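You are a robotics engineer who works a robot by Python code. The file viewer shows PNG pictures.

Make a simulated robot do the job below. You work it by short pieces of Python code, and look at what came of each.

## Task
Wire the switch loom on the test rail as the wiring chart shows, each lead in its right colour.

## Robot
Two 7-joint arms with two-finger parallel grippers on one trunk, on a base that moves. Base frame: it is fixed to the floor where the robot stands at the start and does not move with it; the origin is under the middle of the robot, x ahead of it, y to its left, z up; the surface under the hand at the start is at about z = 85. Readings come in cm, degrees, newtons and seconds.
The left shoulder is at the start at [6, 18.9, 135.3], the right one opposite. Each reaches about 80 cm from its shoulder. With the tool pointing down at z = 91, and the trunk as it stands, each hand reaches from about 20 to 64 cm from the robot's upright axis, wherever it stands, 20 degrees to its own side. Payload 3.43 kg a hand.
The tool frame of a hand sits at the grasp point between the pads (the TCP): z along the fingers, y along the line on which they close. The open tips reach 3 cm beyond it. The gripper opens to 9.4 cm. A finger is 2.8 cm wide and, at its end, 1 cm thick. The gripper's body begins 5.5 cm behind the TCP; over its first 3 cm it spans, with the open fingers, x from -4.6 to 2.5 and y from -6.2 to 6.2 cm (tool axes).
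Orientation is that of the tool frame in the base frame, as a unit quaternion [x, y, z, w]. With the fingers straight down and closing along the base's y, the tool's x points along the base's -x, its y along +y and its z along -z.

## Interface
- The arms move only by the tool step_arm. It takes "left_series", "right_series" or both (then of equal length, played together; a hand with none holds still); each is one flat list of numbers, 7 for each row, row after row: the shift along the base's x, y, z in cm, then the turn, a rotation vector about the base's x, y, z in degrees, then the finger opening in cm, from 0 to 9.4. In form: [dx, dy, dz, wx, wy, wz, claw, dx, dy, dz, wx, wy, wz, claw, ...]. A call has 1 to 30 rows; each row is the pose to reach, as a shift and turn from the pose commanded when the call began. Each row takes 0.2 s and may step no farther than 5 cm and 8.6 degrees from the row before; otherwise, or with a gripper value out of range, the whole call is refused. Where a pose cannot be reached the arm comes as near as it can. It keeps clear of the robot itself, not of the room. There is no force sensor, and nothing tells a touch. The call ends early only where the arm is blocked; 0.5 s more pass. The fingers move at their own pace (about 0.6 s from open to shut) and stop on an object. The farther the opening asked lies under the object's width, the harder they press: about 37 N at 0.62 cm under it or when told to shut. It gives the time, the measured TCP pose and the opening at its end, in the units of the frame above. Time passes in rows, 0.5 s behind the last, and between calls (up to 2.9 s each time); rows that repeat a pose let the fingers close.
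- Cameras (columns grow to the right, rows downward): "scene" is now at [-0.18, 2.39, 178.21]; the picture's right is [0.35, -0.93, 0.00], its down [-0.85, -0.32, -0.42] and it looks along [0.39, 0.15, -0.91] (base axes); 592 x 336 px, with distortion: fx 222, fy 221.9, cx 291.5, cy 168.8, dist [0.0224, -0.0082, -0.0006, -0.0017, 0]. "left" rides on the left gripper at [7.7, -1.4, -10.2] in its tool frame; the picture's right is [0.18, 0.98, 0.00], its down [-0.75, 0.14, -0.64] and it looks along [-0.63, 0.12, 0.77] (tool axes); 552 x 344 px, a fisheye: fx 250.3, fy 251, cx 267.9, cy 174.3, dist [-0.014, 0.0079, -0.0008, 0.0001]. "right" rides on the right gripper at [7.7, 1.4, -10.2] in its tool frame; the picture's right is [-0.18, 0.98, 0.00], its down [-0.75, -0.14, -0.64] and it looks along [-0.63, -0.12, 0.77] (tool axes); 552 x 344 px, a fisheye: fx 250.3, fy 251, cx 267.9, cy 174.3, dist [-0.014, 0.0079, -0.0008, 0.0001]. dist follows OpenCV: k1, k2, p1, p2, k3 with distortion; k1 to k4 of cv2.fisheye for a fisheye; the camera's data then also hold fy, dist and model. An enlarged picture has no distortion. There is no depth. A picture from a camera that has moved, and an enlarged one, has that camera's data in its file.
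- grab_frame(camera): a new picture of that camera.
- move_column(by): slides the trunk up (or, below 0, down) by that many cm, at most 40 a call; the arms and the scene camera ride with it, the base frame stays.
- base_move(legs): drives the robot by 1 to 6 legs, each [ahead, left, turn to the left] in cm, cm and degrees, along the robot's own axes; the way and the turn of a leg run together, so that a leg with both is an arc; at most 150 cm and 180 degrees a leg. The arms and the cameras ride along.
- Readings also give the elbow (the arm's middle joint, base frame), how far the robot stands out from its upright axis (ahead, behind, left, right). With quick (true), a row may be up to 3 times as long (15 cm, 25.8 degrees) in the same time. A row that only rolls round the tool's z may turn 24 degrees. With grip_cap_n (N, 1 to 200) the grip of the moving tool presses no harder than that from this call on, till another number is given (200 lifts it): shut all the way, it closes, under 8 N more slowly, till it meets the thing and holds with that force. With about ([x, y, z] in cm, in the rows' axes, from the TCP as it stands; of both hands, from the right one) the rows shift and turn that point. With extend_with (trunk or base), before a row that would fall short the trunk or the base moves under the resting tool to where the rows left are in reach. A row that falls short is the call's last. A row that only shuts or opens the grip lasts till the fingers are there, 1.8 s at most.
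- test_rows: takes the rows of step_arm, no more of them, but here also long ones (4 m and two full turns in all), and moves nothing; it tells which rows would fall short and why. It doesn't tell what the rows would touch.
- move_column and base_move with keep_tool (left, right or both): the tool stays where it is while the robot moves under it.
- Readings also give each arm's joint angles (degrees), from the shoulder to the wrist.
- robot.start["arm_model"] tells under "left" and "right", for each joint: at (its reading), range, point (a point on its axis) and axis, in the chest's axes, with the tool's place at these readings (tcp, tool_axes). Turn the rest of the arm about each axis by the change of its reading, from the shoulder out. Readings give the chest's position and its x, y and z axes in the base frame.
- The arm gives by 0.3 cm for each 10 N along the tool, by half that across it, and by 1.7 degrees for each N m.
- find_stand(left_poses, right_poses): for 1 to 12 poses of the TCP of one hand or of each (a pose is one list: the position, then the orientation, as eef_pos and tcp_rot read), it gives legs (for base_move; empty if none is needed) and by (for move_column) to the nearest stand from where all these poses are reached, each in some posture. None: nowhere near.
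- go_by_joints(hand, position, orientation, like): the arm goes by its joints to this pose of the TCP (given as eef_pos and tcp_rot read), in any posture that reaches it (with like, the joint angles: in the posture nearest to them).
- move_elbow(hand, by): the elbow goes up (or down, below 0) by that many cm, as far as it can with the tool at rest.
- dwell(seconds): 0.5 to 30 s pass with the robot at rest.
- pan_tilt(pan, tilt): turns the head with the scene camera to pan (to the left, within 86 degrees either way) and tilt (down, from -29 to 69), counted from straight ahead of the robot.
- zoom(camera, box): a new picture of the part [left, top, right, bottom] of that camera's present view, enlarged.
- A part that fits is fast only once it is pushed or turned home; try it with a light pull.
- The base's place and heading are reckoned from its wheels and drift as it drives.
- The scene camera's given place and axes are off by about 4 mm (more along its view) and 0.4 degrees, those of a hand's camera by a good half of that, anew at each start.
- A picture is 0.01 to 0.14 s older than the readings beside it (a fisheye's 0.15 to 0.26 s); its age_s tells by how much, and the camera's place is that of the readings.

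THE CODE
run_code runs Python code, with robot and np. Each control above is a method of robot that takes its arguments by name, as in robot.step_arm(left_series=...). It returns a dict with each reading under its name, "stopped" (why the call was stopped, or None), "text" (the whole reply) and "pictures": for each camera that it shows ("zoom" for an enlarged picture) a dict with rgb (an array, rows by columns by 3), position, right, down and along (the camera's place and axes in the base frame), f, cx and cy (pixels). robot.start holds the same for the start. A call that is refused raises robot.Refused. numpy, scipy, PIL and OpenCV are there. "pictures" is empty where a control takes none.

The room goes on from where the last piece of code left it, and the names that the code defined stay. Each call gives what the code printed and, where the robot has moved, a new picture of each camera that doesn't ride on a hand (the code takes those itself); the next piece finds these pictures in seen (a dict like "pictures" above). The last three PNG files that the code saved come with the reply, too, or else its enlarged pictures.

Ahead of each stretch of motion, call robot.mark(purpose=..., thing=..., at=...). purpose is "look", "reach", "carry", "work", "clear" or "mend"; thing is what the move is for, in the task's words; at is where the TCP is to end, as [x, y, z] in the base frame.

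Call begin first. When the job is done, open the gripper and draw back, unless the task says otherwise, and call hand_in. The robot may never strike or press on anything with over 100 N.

Request:
begin()

```text
The code runs in /workdir/runs/start0.
time_s: 0.0
left_eef_pos: [21.07, 51.41, 114.2]
left_tcp_rot: [0.0, 1.0, 0.0, -0.002]
left_gripper_width: 9.38
left_joint angles: [65.2, 8.7, 52.6, 85.5, 0.0, 33.2, -65.2]
left_elbow: [13.5, 35.15, 155.48]
right_eef_pos: [34.13, -7.36, 117.94]
right_tcp_rot: [0.0, 1.0, -0.001, 0.0]
right_gripper_width: 9.4
right_joint angles: [-22.0, 13.9, 21.8, 119.7, 0.0, 24.7, 22.0]
right_elbow: [20.77, -12.88, 161.45]
trunk travel left (down, up): [-92.5, 6.5]
robot x, y, heading: [-0.16, -0.31, -0.1]
stands out: [39.4, 23.0, 57.7, 27.3]
chest position: [0.02, 0.04, 135.37]
chest axes: [[1.0, 0.0, -0.0008], [0.0, 1.0, -0.0012], [0.0008, 0.0012, 1.0]]
head pan, tilt: [20.8, 65.3]
at 0 s; pictures: scene
```

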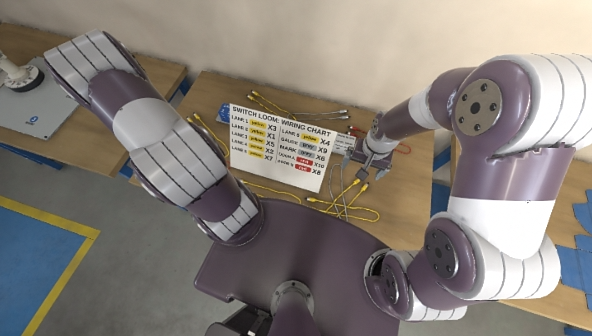

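```python
from PIL import Image
import json
def save(p,name,scale=1):
    im=Image.fromarray(p['rgb'])
    if scale!=1: im=im.resize((int(im.width*scale),int(im.height*scale)),Image.LANCZOS)
    im.save(name)
print(robot.start.keys())
print(robot.start['arm_model'])
z=robot.zoom(camera='scene',box=[180,70,440,240]); print(z['text'])
save(z['pictures']['zoom'],'z1.png')
for c in ['left','right']:
    r=robot.grab_frame(camera=c); print(r['text']); save(r['pictures'][c],c+'.png',2)
```

```text
dict_keys(['stopped', 'text', 'time_s', 'left_eef_pos', 'left_tcp_rot', 'left_gripper_width', 'left_joint angles', 'left_elbow', 'right_eef_pos', 'right_tcp_rot', 'right_gripper_width', 'right_joint angles', 'right_elbow', 'trunk travel left (down, up)', 'robot x, y, heading', 'stands out', 'chest position', 'chest axes', 'head pan, tilt', 'pictures', 'arm_model'])
{'left': {'at': [65.24, 8.7, 52.57, 85.54, -0.04, 33.18, -65.21], 'range': [[-129.0, 129.0], [-18.0, 155.0], [-26.0, 95.0], [2.0, 147.0], [-164.0, 164.0], [-115.0, 55.0], [-172.0, 172.0]], 'point': [[5.91, 18.73, -9.93], [5.9, 18.72, 0.07], [6.89, 20.88, 15.76], [13.42, 35.03, 20.38], [16.62, 41.97, 15.04], [20.85, 51.13, -0.33], [20.86, 51.14, -7.33]], 'axis': [[-0.0008, -0.0012, 1.0], [-0.908, 0.4189, -0.0002], [-0.908, 0.4189, -0.0002], [-0.908, 0.4189, -0.0002], [-0.2299, -0.4981, 0.8361], [-0.9078, 0.4193, 0.0002], [-0.0005, -0.0015, 1.0]], 'slides': [False, False, False, False, False, False, False], 'tcp': [20.86, 51.16, -20.83], 'tool_axes': [[-1.0, 0.0, -0.0005], [0.0, 1.0, 0.0015], [0.0005, 0.0015, -1.0]]}, 'right': {'at': [-22.03, 13.85, 21.77, 119.7, 0.03, 24.67, 22.0], 'range': [[-129.0, 129.0], [-18.0, 155.0], [-26.0, 95.0], [2.0, 147.0], [-164.0, 164.0], [-115.0, 55.0], [-172.0, 172.0]], 'point': [[5.91, -19.04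, -9.98], [5.9, -19.05, 0.02], [9.41, -17.64, 15.44], [20.59, -13.13, 26.34], [26.86, -10.58, 19.93], [33.99, -7.68, 3.23], [34.0, -7.67, -3.77]], 'axis': [[0.0008, 0.0012, -1.0], [-0.3751, 0.927, 0.0009], [-0.3751, 0.927, 0.0009], [-0.3751, 0.927, 0.0009], [0.3877, 0.1578, -0.9082], [-0.3747, 0.9271, 0.0011], [0.0008, 0.0015, -1.0]], 'slides': [False, False, False, False, False, False, False], 'tcp': [34.01, -7.65, -17.27], 'tool_axes': [[-1.0, 0.0, -0.0008], [0.0, 1.0, 0.0015], [0.0008, 0.0015, -1.0]]}}
1.97 times; it has an f, cx and cy of its own
taken
taken
at 0 s; pictures: z1.png, left.png, right.png
```

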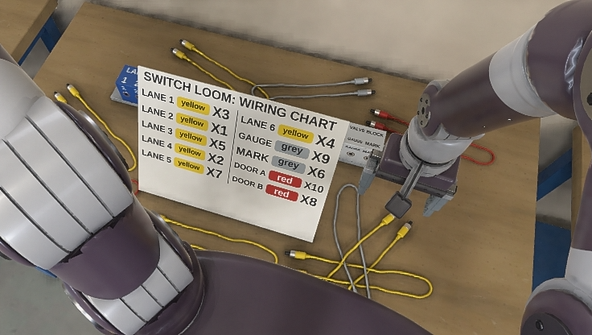

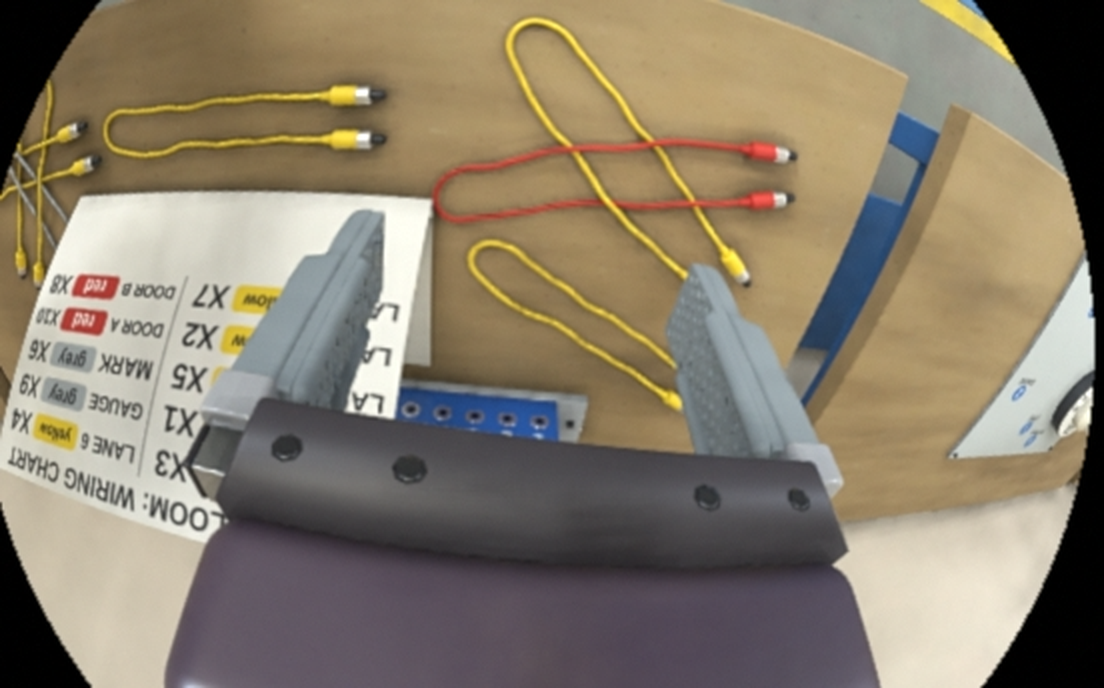

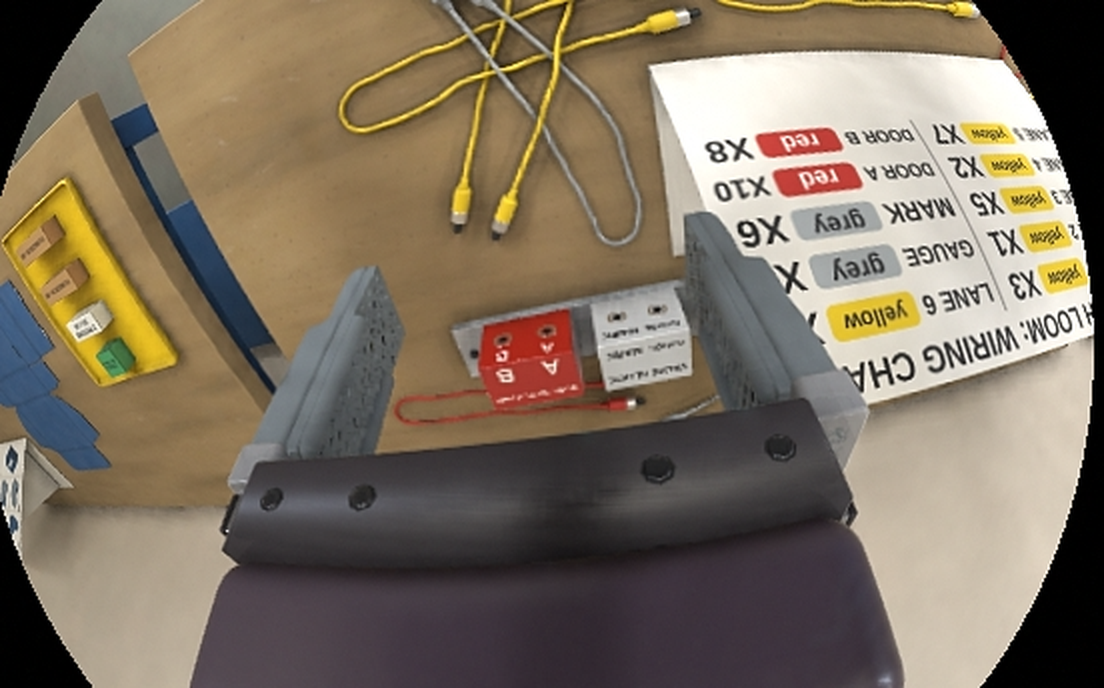

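```python
z=robot.zoom(camera='scene',box=[210,90,350,200]); save(z['pictures']['zoom'],'z1.png',2)
print({k:v for k,v in z['pictures']['zoom'].items() if k!='rgb'})
z=robot.zoom(camera='right',box=[210,120,370,230]); save(z['pictures']['zoom'],'z2.png',2)
print({k:v for k,v in z['pictures']['zoom'].items() if k!='rgb'})
z=robot.zoom(camera='left',box=[180,160,320,250]); save(z['pictures']['zoom'],'z3.png',2)
print({k:v for k,v in z['pictures']['zoom'].items() if k!='rgb'})
r=robot.grab_frame(camera='left');print({k:v for k,v in r['pictures']['left'].items() if k!='rgb'})
r=robot.grab_frame(camera='scene');print({k:v for k,v in r['pictures']['scene'].items() if k!='rgb'})
```

```text
{'position': array([ -0.18,   2.39, 178.21]), 'right': array([ 3.549e-01, -9.349e-01,  9.000e-04]), 'down': array([-0.8494, -0.3228, -0.4176]), 'along': array([ 0.3907,  0.1474, -0.9086]), 'f': 676.6, 'cx': 330.3, 'cy': 239.4, 'age_s': 0.046}
{'position': array([ 26.64,  -5.82, 128.09]), 'right': array([0.1843, 0.9829, 0.    ]), 'down': array([ 0.7542, -0.1414,  0.6413]), 'along': array([ 0.6303, -0.1182, -0.7673]), 'f': 810.2, 'cx': 194.2, 'cy': 273.3, 'age_s': 0.232}
{'position': array([ 13.44,  50.18, 124.44]), 'right': array([-0.1842,  0.9829, -0.0017]), 'down': array([0.7539, 0.1424, 0.6413]), 'along': array([ 0.6306,  0.117 , -0.7672]), 'f': 922.2, 'cx': 350.3, 'cy': 153.0, 'age_s': 0.191}
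{'position': array([ 13.44,  50.18, 124.44]), 'right': array([-0.1842,  0.9829, -0.0017]), 'down': array([0.7539, 0.1424, 0.6413]), 'along': array([ 0.6306,  0.117 , -0.7672]), 'f': 250.3, 'cx': 267.9, 'cy': 174.3, 'fy': 251.0, 'dist': array([-0.014 ,  0.0079, -0.0008,  0.0001]), 'model': 'fisheye', 'age_s': 0.191}
{'position': array([ -0.18,   2.39, 178.21]), 'right': array([ 3.549e-01, -9.349e-01,  9.000e-04]), 'down': array([-0.8494, -0.3228, -0.4176]), 'along': array([ 0.3907,  0.1474, -0.9086]), 'f': 222.0, 'cx': 291.5, 'cy': 168.8, 'fy': 221.9, 'dist': array([ 0.0224, -0.0082, -0.0006, -0.0017,  0.    ]), 'model': 'radial', 'age_s': 0.046}
at 0 s; pictures: z1.png, z2.png, z3.png
```

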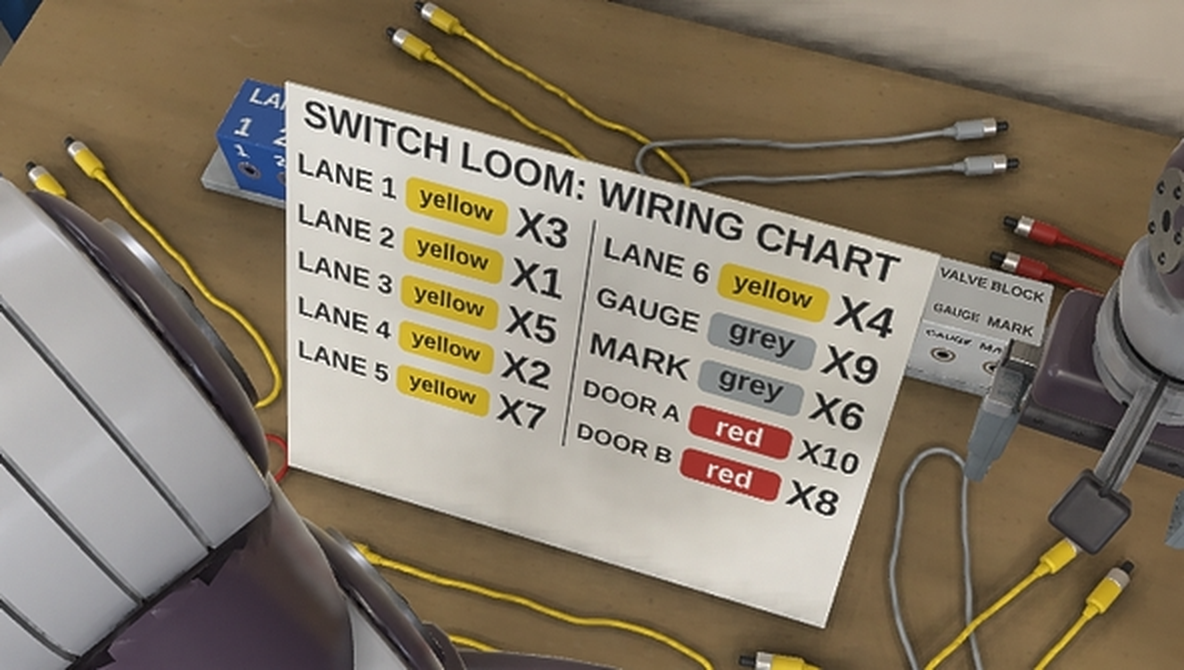

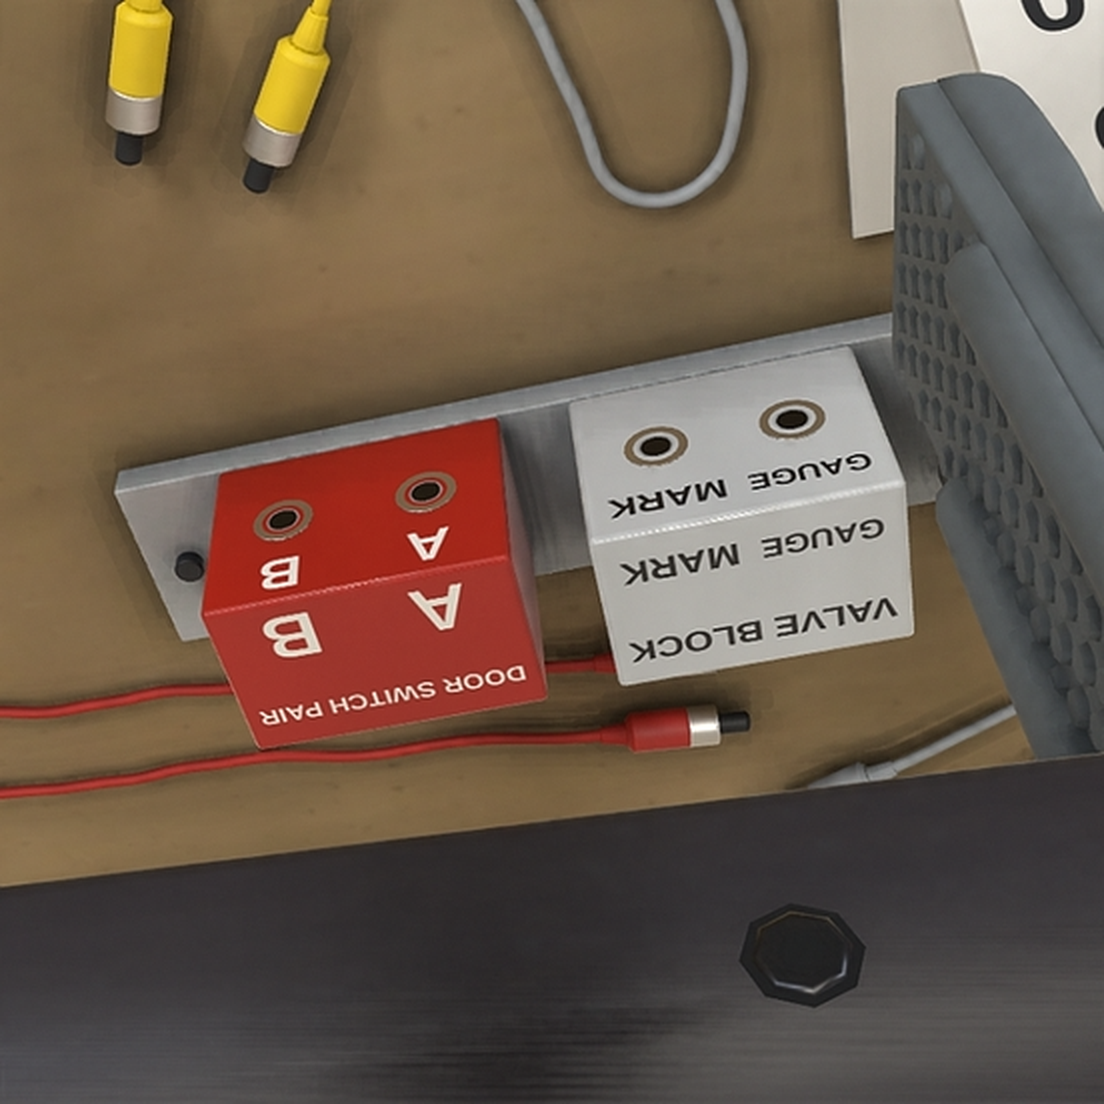

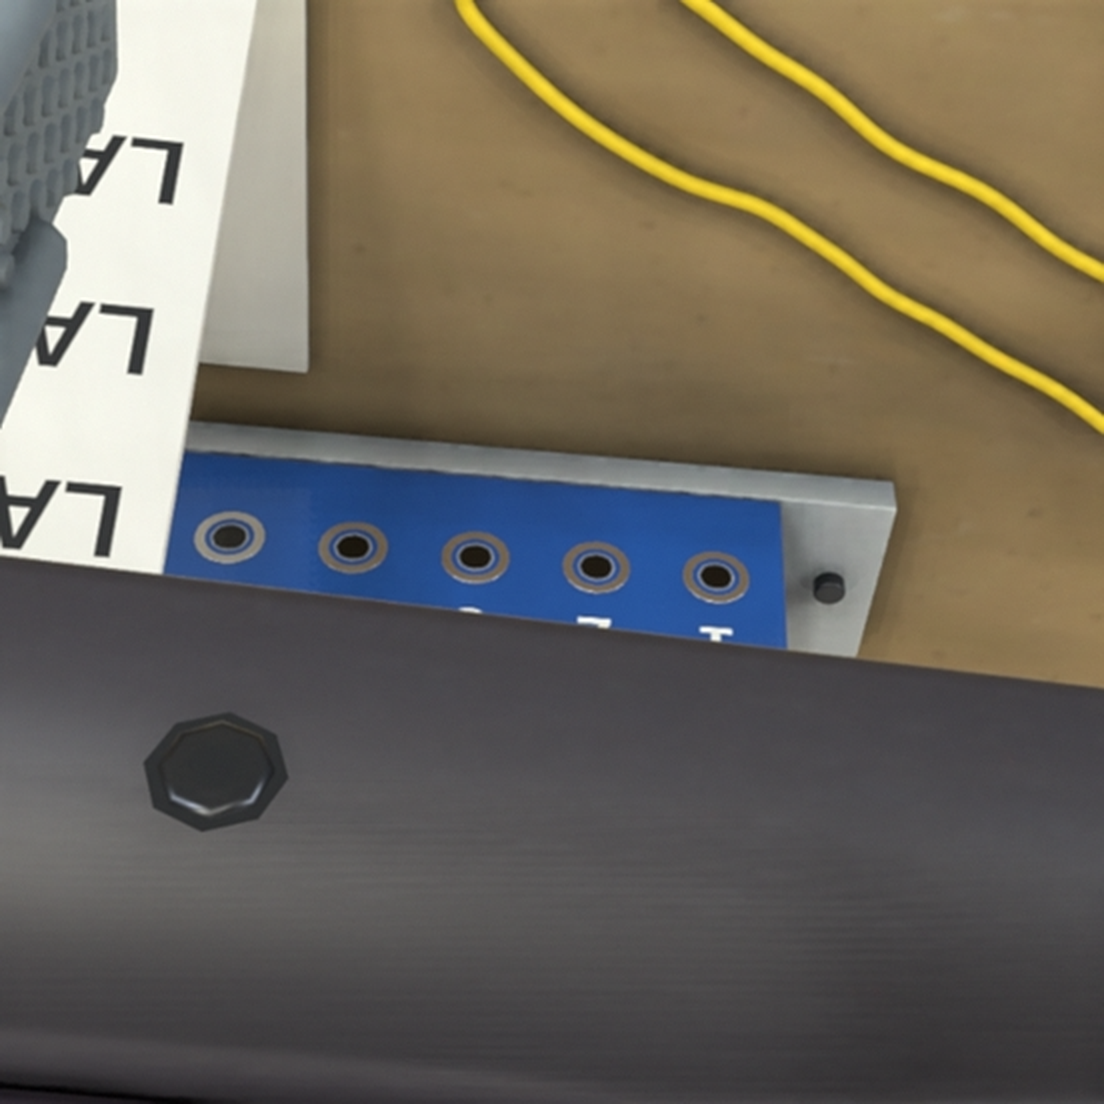

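```python
import cv2
from scipy.spatial.transform import Rotation as R
def ray(p,u,v):
    fx=p['f']; fy=p.get('fy',fx)
    K=np.array([[fx,0,p['cx']],[0,fy,p['cy']],[0,0,1.]])
    pt=np.array([[[u,v]]],float)
    m=p.get('model')
    if m=='fisheye':
        xd=(u-p['cx'])/fx; yd=(v-p['cy'])/fy; td=np.hypot(xd,yd); k=p['dist']; t=td
        for _ in range(20):
            f=t*(1+k[0]*t**2+k[1]*t**4+k[2]*t**6+k[3]*t**8)-td
            df=1+3*k[0]*t**2+5*k[1]*t**4+7*k[2]*t**6+9*k[3]*t**8
            t-=f/df
        s=np.sin(t)/td if td>1e-9 else 1
        d=np.array([xd*s,yd*s,np.cos(t)])
    elif m=='radial':
        x,y=cv2.undistortPoints(pt,K,np.array(p['dist']))[0,0]; d=np.array([x,y,1])
    else:
        d=np.array([(u-p['cx'])/fx,(v-p['cy'])/fy,1])
    w=d[0]*np.array(p['right'])+d[1]*np.array(p['down'])+d[2]*np.array(p['along'])
    return np.array(p['position'],float),w/np.linalg.norm(w)
def proj(p,X):
    X=np.atleast_2d(np.array(X,float))-p['position']
    c=np.stack([X@p['right'],X@p['down'],X@p['along']],1)
    fx=p['f']; fy=p.get('fy',fx); m=p.get('model')
    if m=='fisheye':
        r=np.hypot(c[:,0],c[:,1]); t=np.arctan2(r,c[:,2]); k=p['dist']
        td=t*(1+k[0]*t**2+k[1]*t**4+k[2]*t**6+k[3]*t**8)
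        x=c[:,0]/np.maximum(r,1e-9)*td; y=c[:,1]/np.maximum(r,1e-9)*td
    else:
        x=c[:,0]/c[:,2]; y=c[:,1]/c[:,2]
        if m=='radial':
            k1,k2,p1,p2,k3=p['dist']; r2=x*x+y*y; f=1+k1*r2+k2*r2**2+k3*r2**3
            x,y=x*f+2*p1*x*y+p2*(r2+2*x*x), y*f+p1*(r2+2*y*y)+2*p2*x*y
    o=np.stack([fx*x+p['cx'],fy*y+p['cy']],1)
    return o[0] if len(o)==1 else o
def onz(p,u,v,z):
    o,d=ray(p,u,v); return o+d*(z-o[2])/d[2]
def tri(*obs):
    A=np.zeros((3,3));b=np.zeros(3);rs=[]
    for p,u,v in obs:
        o,d=ray(p,u,v);M=np.eye(3)-np.outer(d,d);A+=M;b+=M@o;rs.append((o,d))
    X=np.linalg.solve(A,b)
    return X,[round(float(np.linalg.norm(np.cross(X-o,d))),2) for o,d in rs]
np.set_printoptions(precision=2,suppress=True,linewidth=160)
def grab(c): return robot.grab_frame(camera=c)['pictures'][c]
def zoom(c,box): return robot.zoom(camera=c,box=[int(b) for b in box])['pictures']['zoom']
S0=grab('scene');L0=grab('left');R0=grab('right')
ZS=zoom('scene',[210,90,350,200]);ZR=zoom('right',[210,120,370,230]);ZL=zoom('left',[180,160,320,250])
h=lambda u,v:(u/2-0.25,v/2-0.25)
print('chart bottom right',tri((ZS,*h(825,627)),(R0,*h(650,65)),(L0,*h(80,196))))
print('chart bottom left',tri((ZS,*h(288,465)),(R0,*h(1003,60)),(L0,*h(432,199))))
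print('chart top right',tri((ZS,*h(940,254)),(L0,*h(0,468))))
print('chart back right',onz(ZR,*h(853,237),85),'back left',onz(ZL,*h(308,372),85))
print('gauge sock',tri((ZS,*h(941,354)),(ZR,*h(791,419))))
print('lane1 sock',tri((ZS,*h(249,170)),(ZL,*h(716,577))))
print('rail corner left',tri((ZS,*h(202,181)),(ZL,*h(896,507))))
print('valve top far corner',tri((ZS,*h(1052,285)),(ZR,*h(620,686))))
print('table corners',onz(L0,*h(908,75),85),onz(R0,*h(128,55),85),onz(S0,202,71,85),onz(S0,433,125,85))
```

```text
chart bottom right (array([33.16,  2.37, 85.48]), [0.21, 0.22, 0.02])
chart bottom left (array([31.08, 44.44, 85.18]), [0.21, 0.23, 0.04])
chart top right (array([ 48.7 ,   3.21, 111.01]), [0.35, 0.35])
chart back right [52.72  3.4  85.  ] back left [50.37 45.55 85.  ]
gauge sock (array([55.07,  0.64, 90.04]), [0.22, 0.22])
lane1 sock (array([51.99, 57.75, 89.3 ]), [0.06, 0.06])
rail corner left (array([51.72, 63.17, 85.76]), [0.14, 0.14])
valve top far corner (array([60.61, -5.25, 94.47]), [0.12, 0.12])
table corners [ 8.38 82.98 85.  ] [ 16.82 -45.63  85.  ] [79.36 87.25 85.  ] [ 88.05 -40.73  85.  ]
at 0 s; pictures: 013_zoom.png, 014_zoom.png, 015_zoom.png
```

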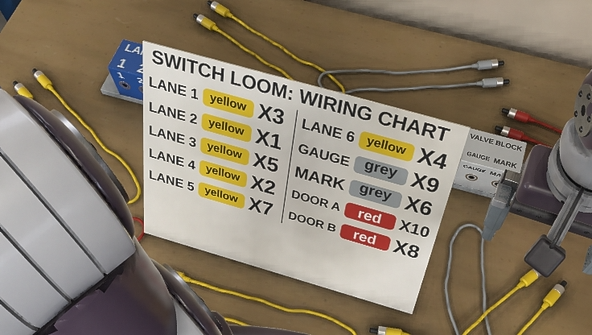

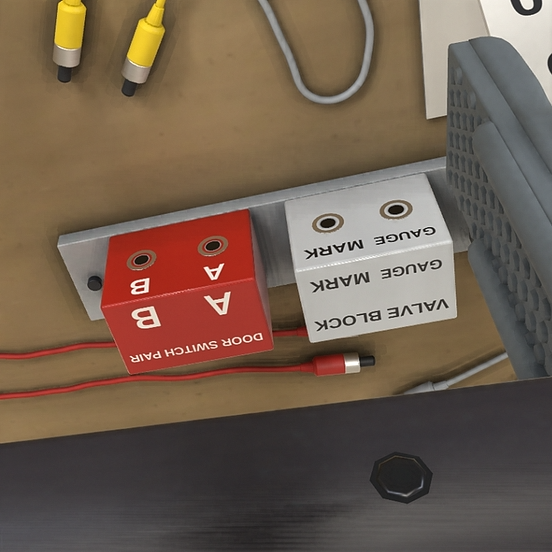

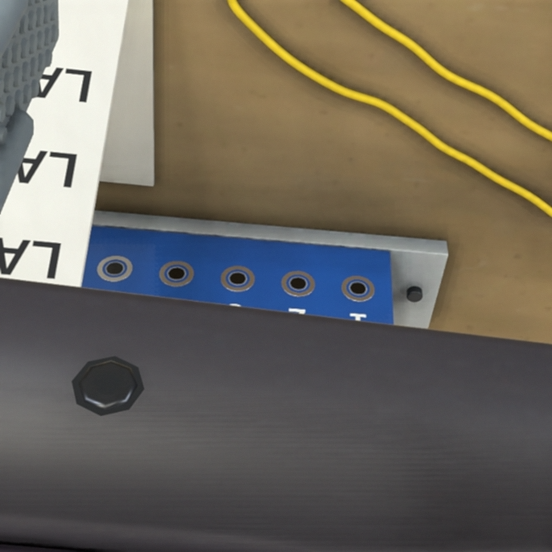

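```python
def topdown(p,xr,yr,z=85.5,s=10):
    xs=np.arange(xr[1],xr[0],-1/s); ys=np.arange(yr[1],yr[0],-1/s)
    XX,YY=np.meshgrid(xs,ys,indexing='ij')
    P=np.stack([XX.ravel(),YY.ravel(),np.full(XX.size,z)],1)
    uv=proj(p,P).astype(np.float32)
    front=((P-p['position'])@p['along'])>0.5
    uv[~front]=-100
    im=cv2.remap(p['rgb'],uv[:,0].reshape(XX.shape),uv[:,1].reshape(XX.shape),cv2.INTER_CUBIC,borderValue=(0,0,0))
    return im
def gridded(im,xr,yr,s=10,step=10):
    im=im.copy()
    for x in range(int(np.ceil(xr[0]/step))*step,int(xr[1])+1,step):
        v=int((xr[1]-x)*s); cv2.line(im,(0,v),(12,v),(0,255,255),1); cv2.putText(im,str(x),(14,v+4),0,0.45,(0,255,255),1)
        for y in range(int(np.ceil(yr[0]/step))*step,int(yr[1])+1,step):
            u=int((yr[1]-y)*s); cv2.drawMarker(im,(u,v),(0,255,255),cv2.MARKER_CROSS,7,1)
    for y in range(int(np.ceil(yr[0]/step))*step,int(yr[1])+1,step):
        u=int((yr[1]-y)*s); cv2.putText(im,str(y),(u-10,14),0,0.45,(0,255,255),1)
    return im
xr=(0,95);yr=(-55,95)
for n,p in (('s',S0),('l',L0),('r',R0)):
    Image.fromarray(gridded(topdown(p,xr,yr,s=9),xr,yr,s=9)).save('td_'+n+'.png')
```

```text
at 0 s; pictures: td_s.png, td_l.png, td_r.png
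```

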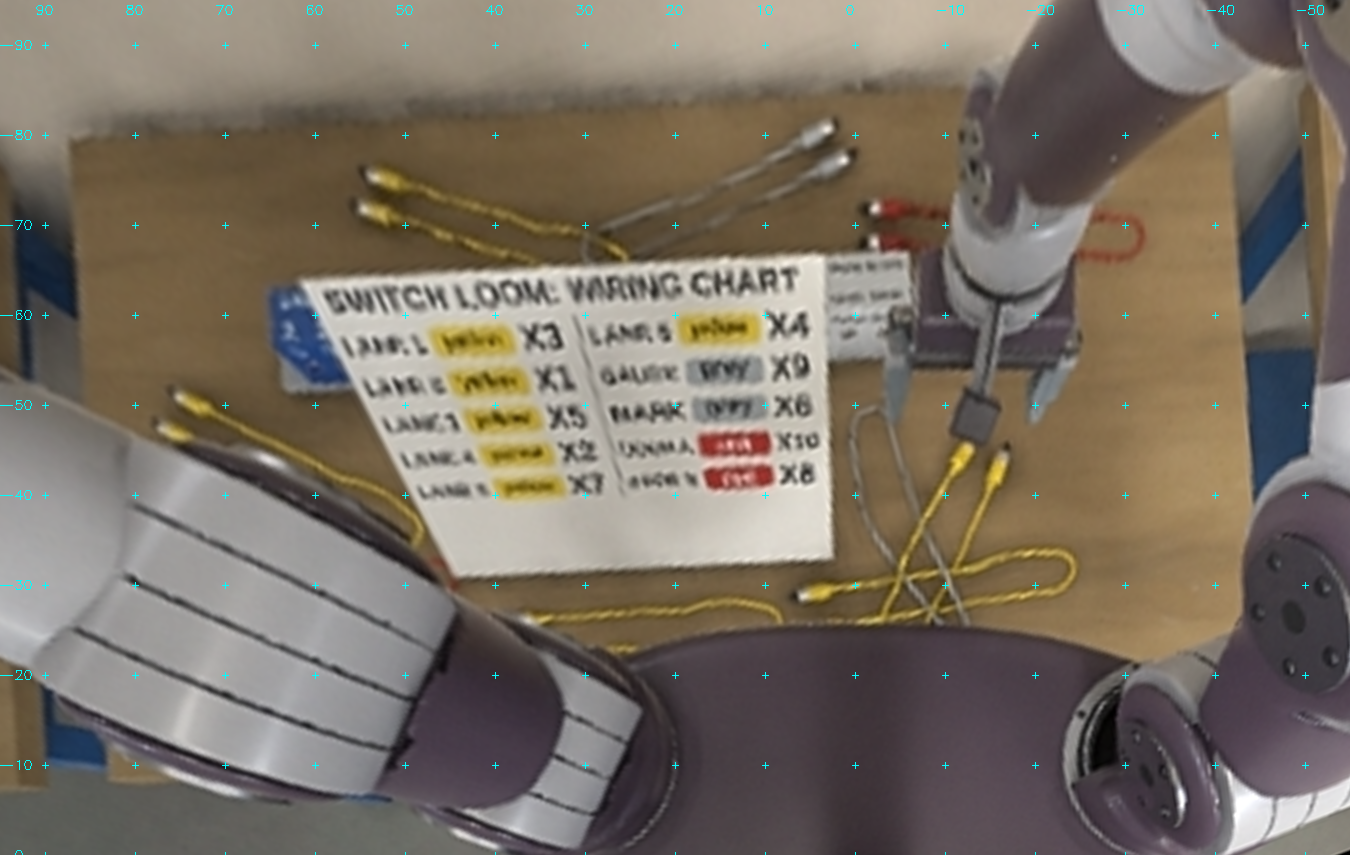

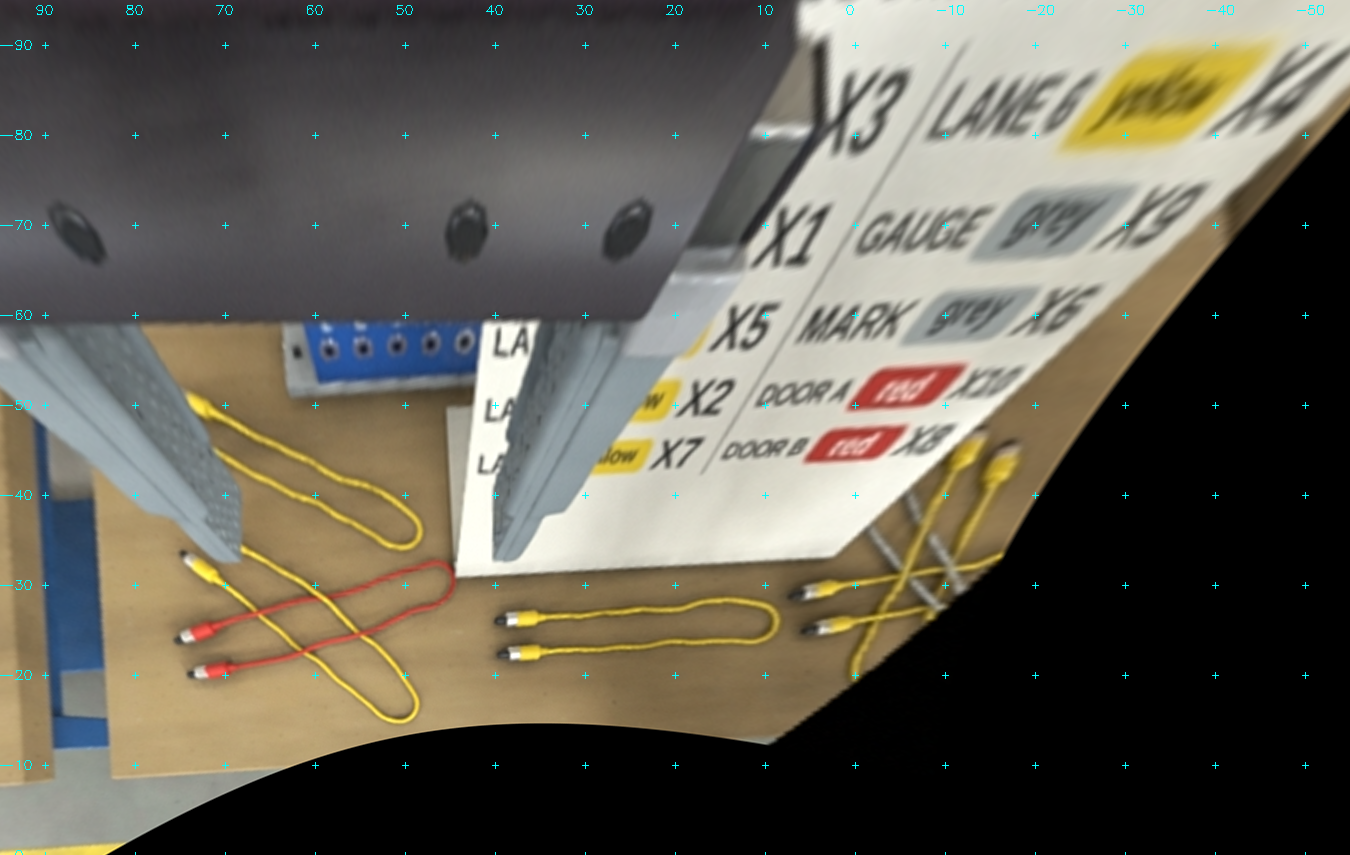

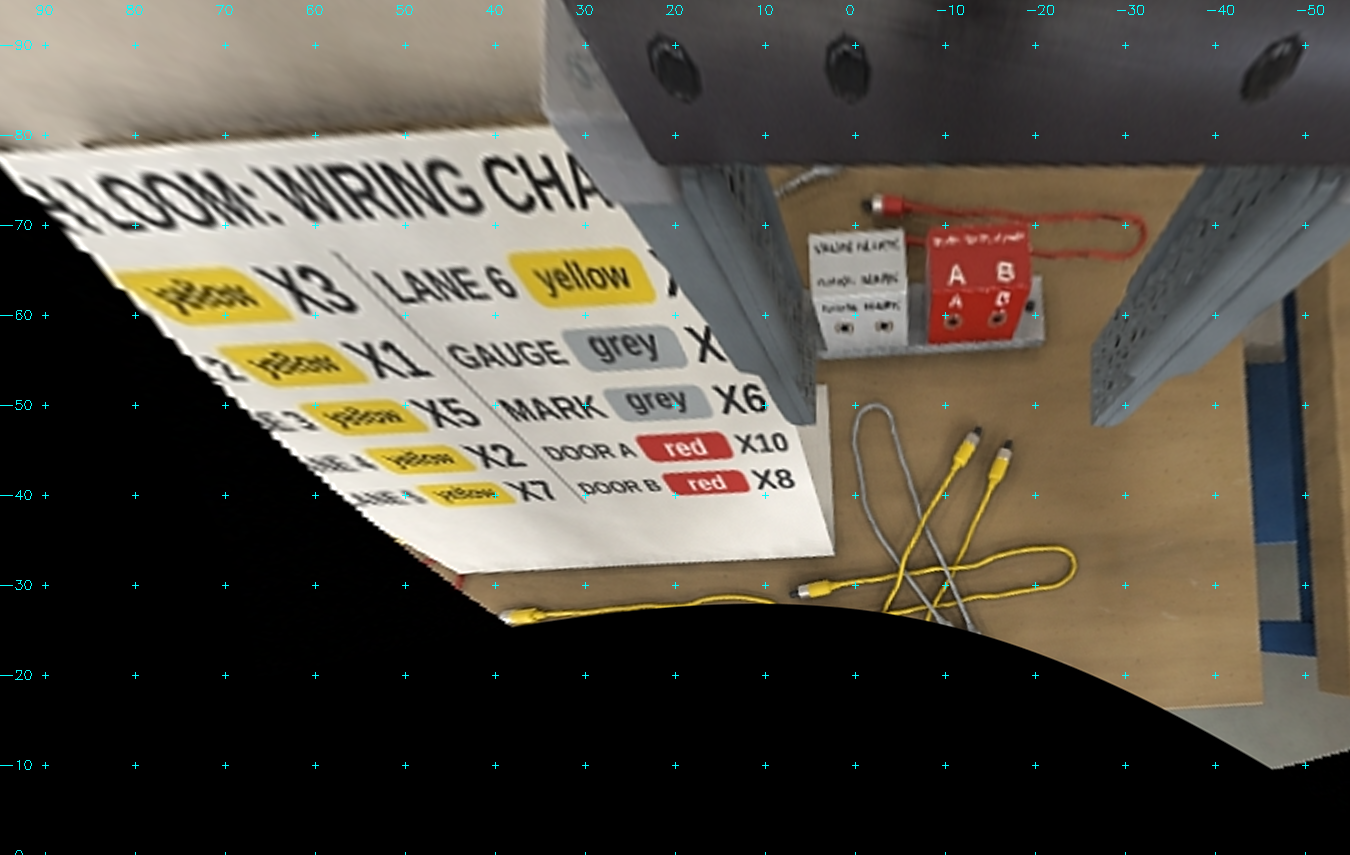

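```python
z=zoom('scene',[170,250,330,336]); save(z,'z1.png',2)
ZR2=zoom('right',[300,10,400,140]); save(ZR2,'z2.png',2)
ZL2=zoom('left',[140,20,240,120]); save(ZL2,'z3.png',2)
```

```text
at 0 s; pictures: z1.png, z2.png, z3.png
```

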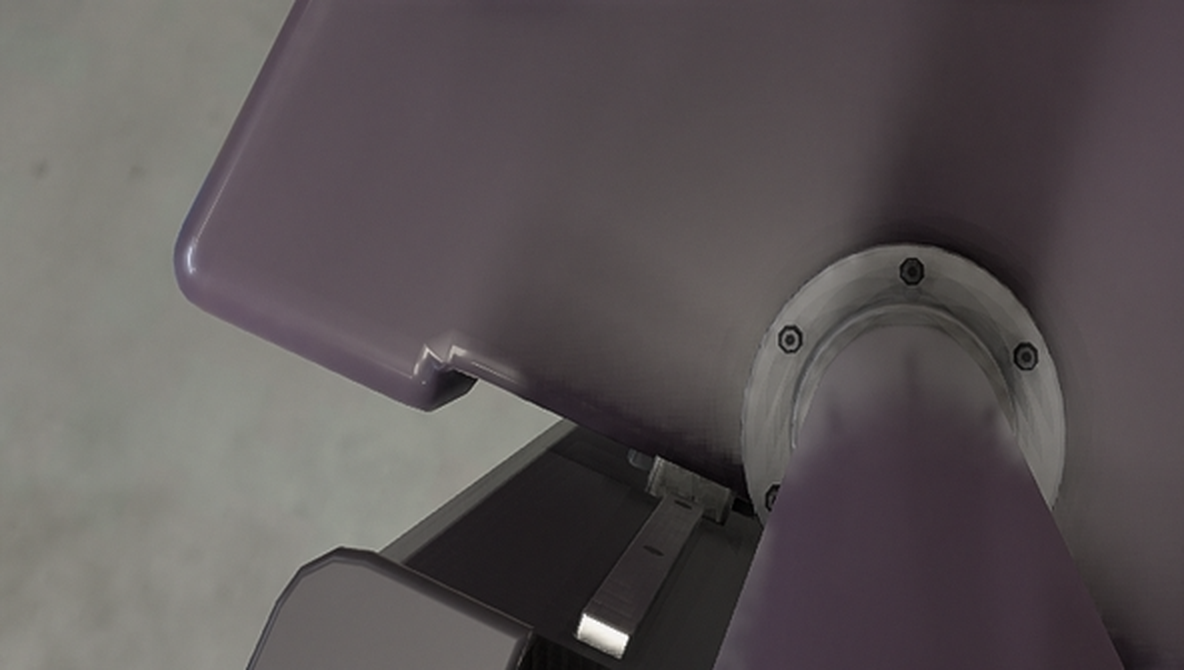

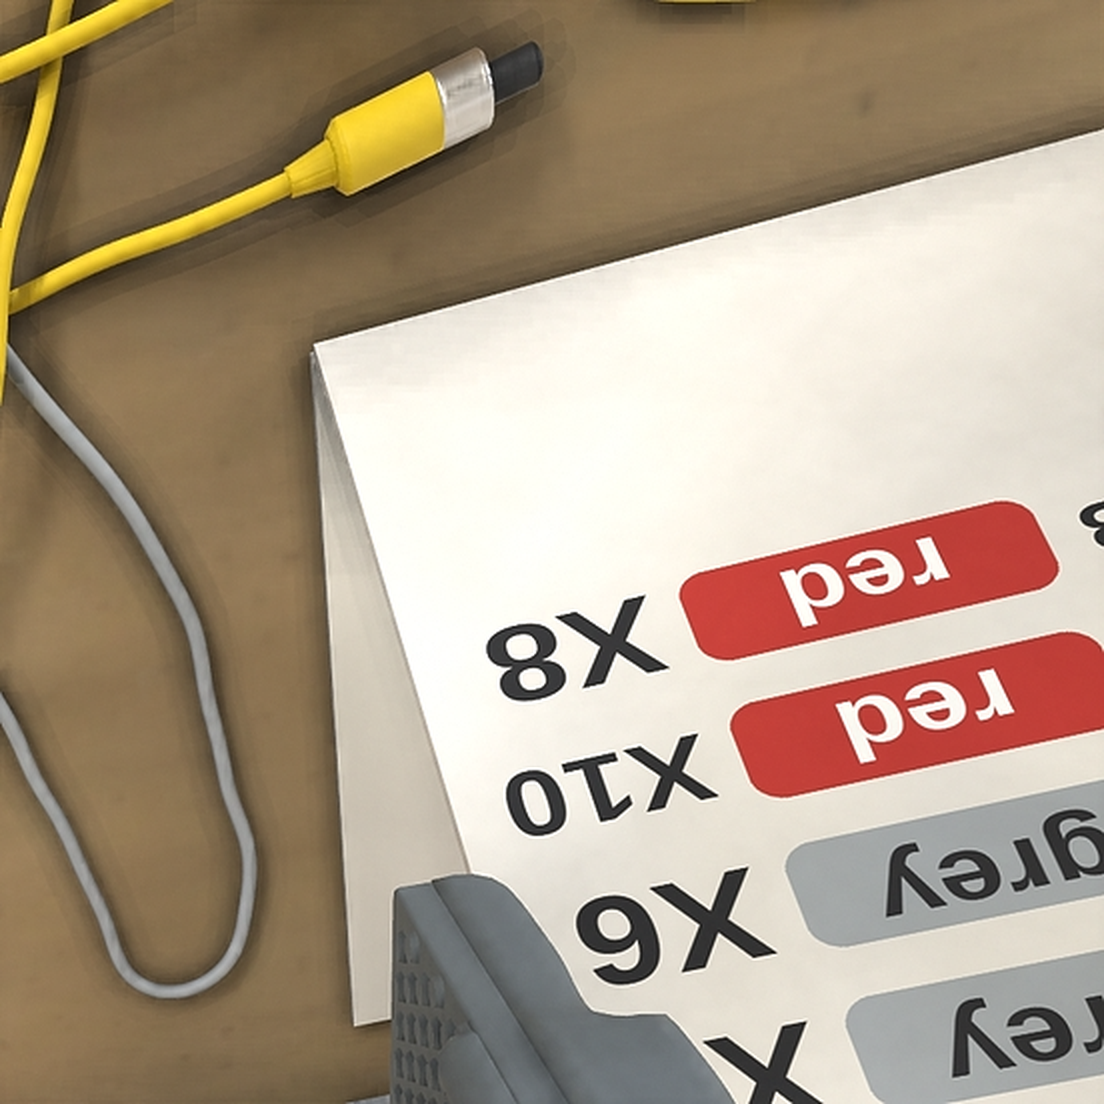

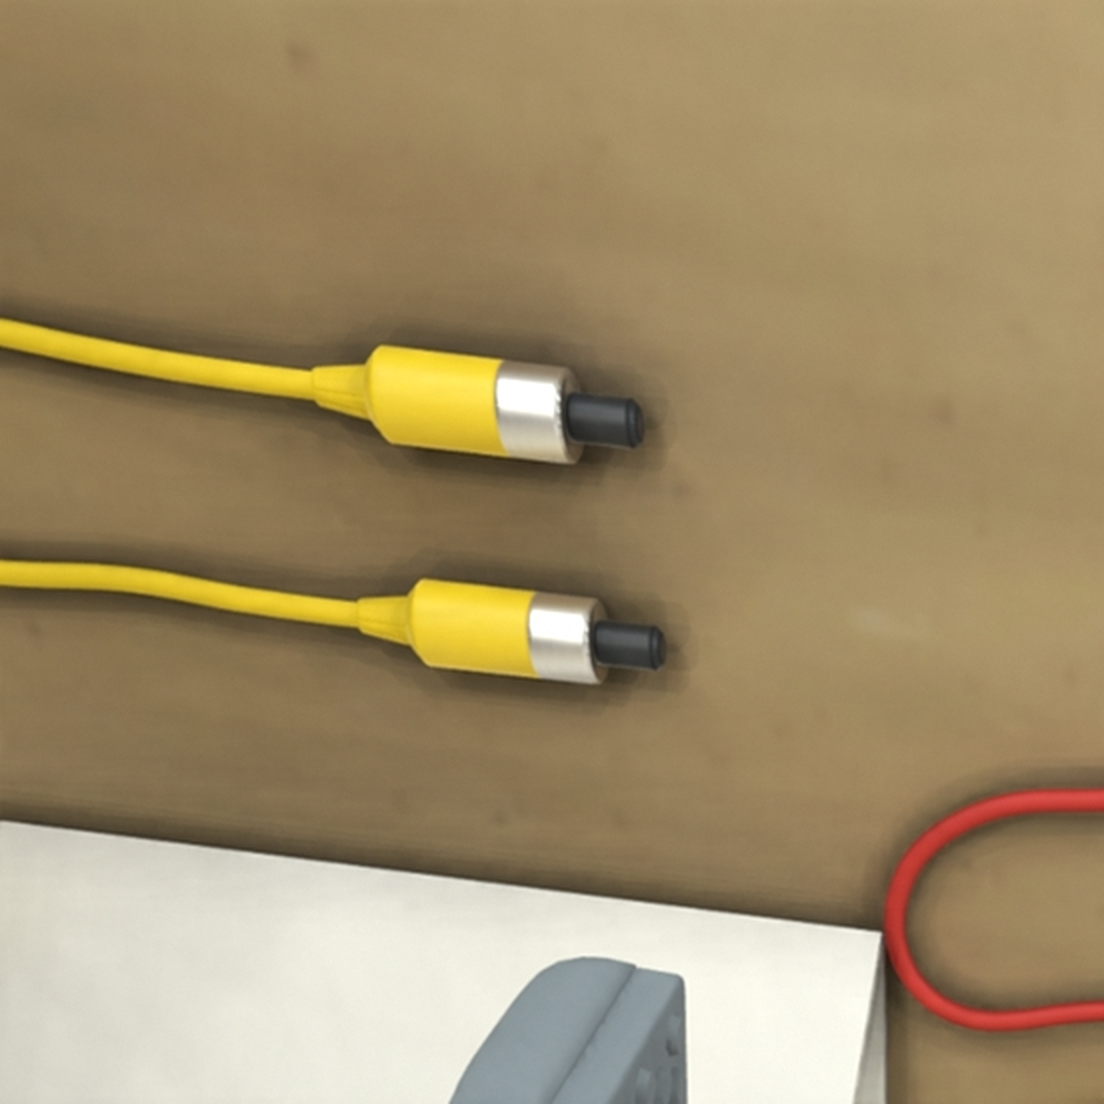

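```python
P=lambda u,v,z=85.85: onz(ZL2,*h(u,v),z)
print('dia',np.linalg.norm(P(440,352)-P(440,448)), 'pin',np.linalg.norm(P(600,395)-P(600,446)),'cable',np.linalg.norm(P(200,358)-P(200,382)))
for n,(u,v) in dict(boot0=(315,386),body0=(372,393),nut_t=(503,360),nut_b=(510,456),nutend_t=(567,367),nutend_b=(572,463),tip_t=(633,399),tip_b=(635,447)).items(): print(n,P(u,v))
save(zoom('left',[380,0,520,220]),'z1.png',2)
save(zoom('right',[20,0,150,210]),'z2.png',2)
save(zoom('scene',[0,60,220,260]),'z3.png',2)
```

```text
dia 1.5397072375993217 pin 0.8168947378462247 cable 0.38736803330992614
boot0 [22.69 34.32 85.85]
body0 [22.61 35.3  85.85]
nut_t [21.67 37.6  85.85]
nut_b [23.18 37.61 85.85]
nutend_t [21.57 38.7  85.85]
nutend_b [23.09 38.7  85.85]
tip_t [21.86 39.81 85.85]
tip_b [22.62 39.82 85.85]
at 0 s; pictures: z1.png, z2.png, z3.png
```

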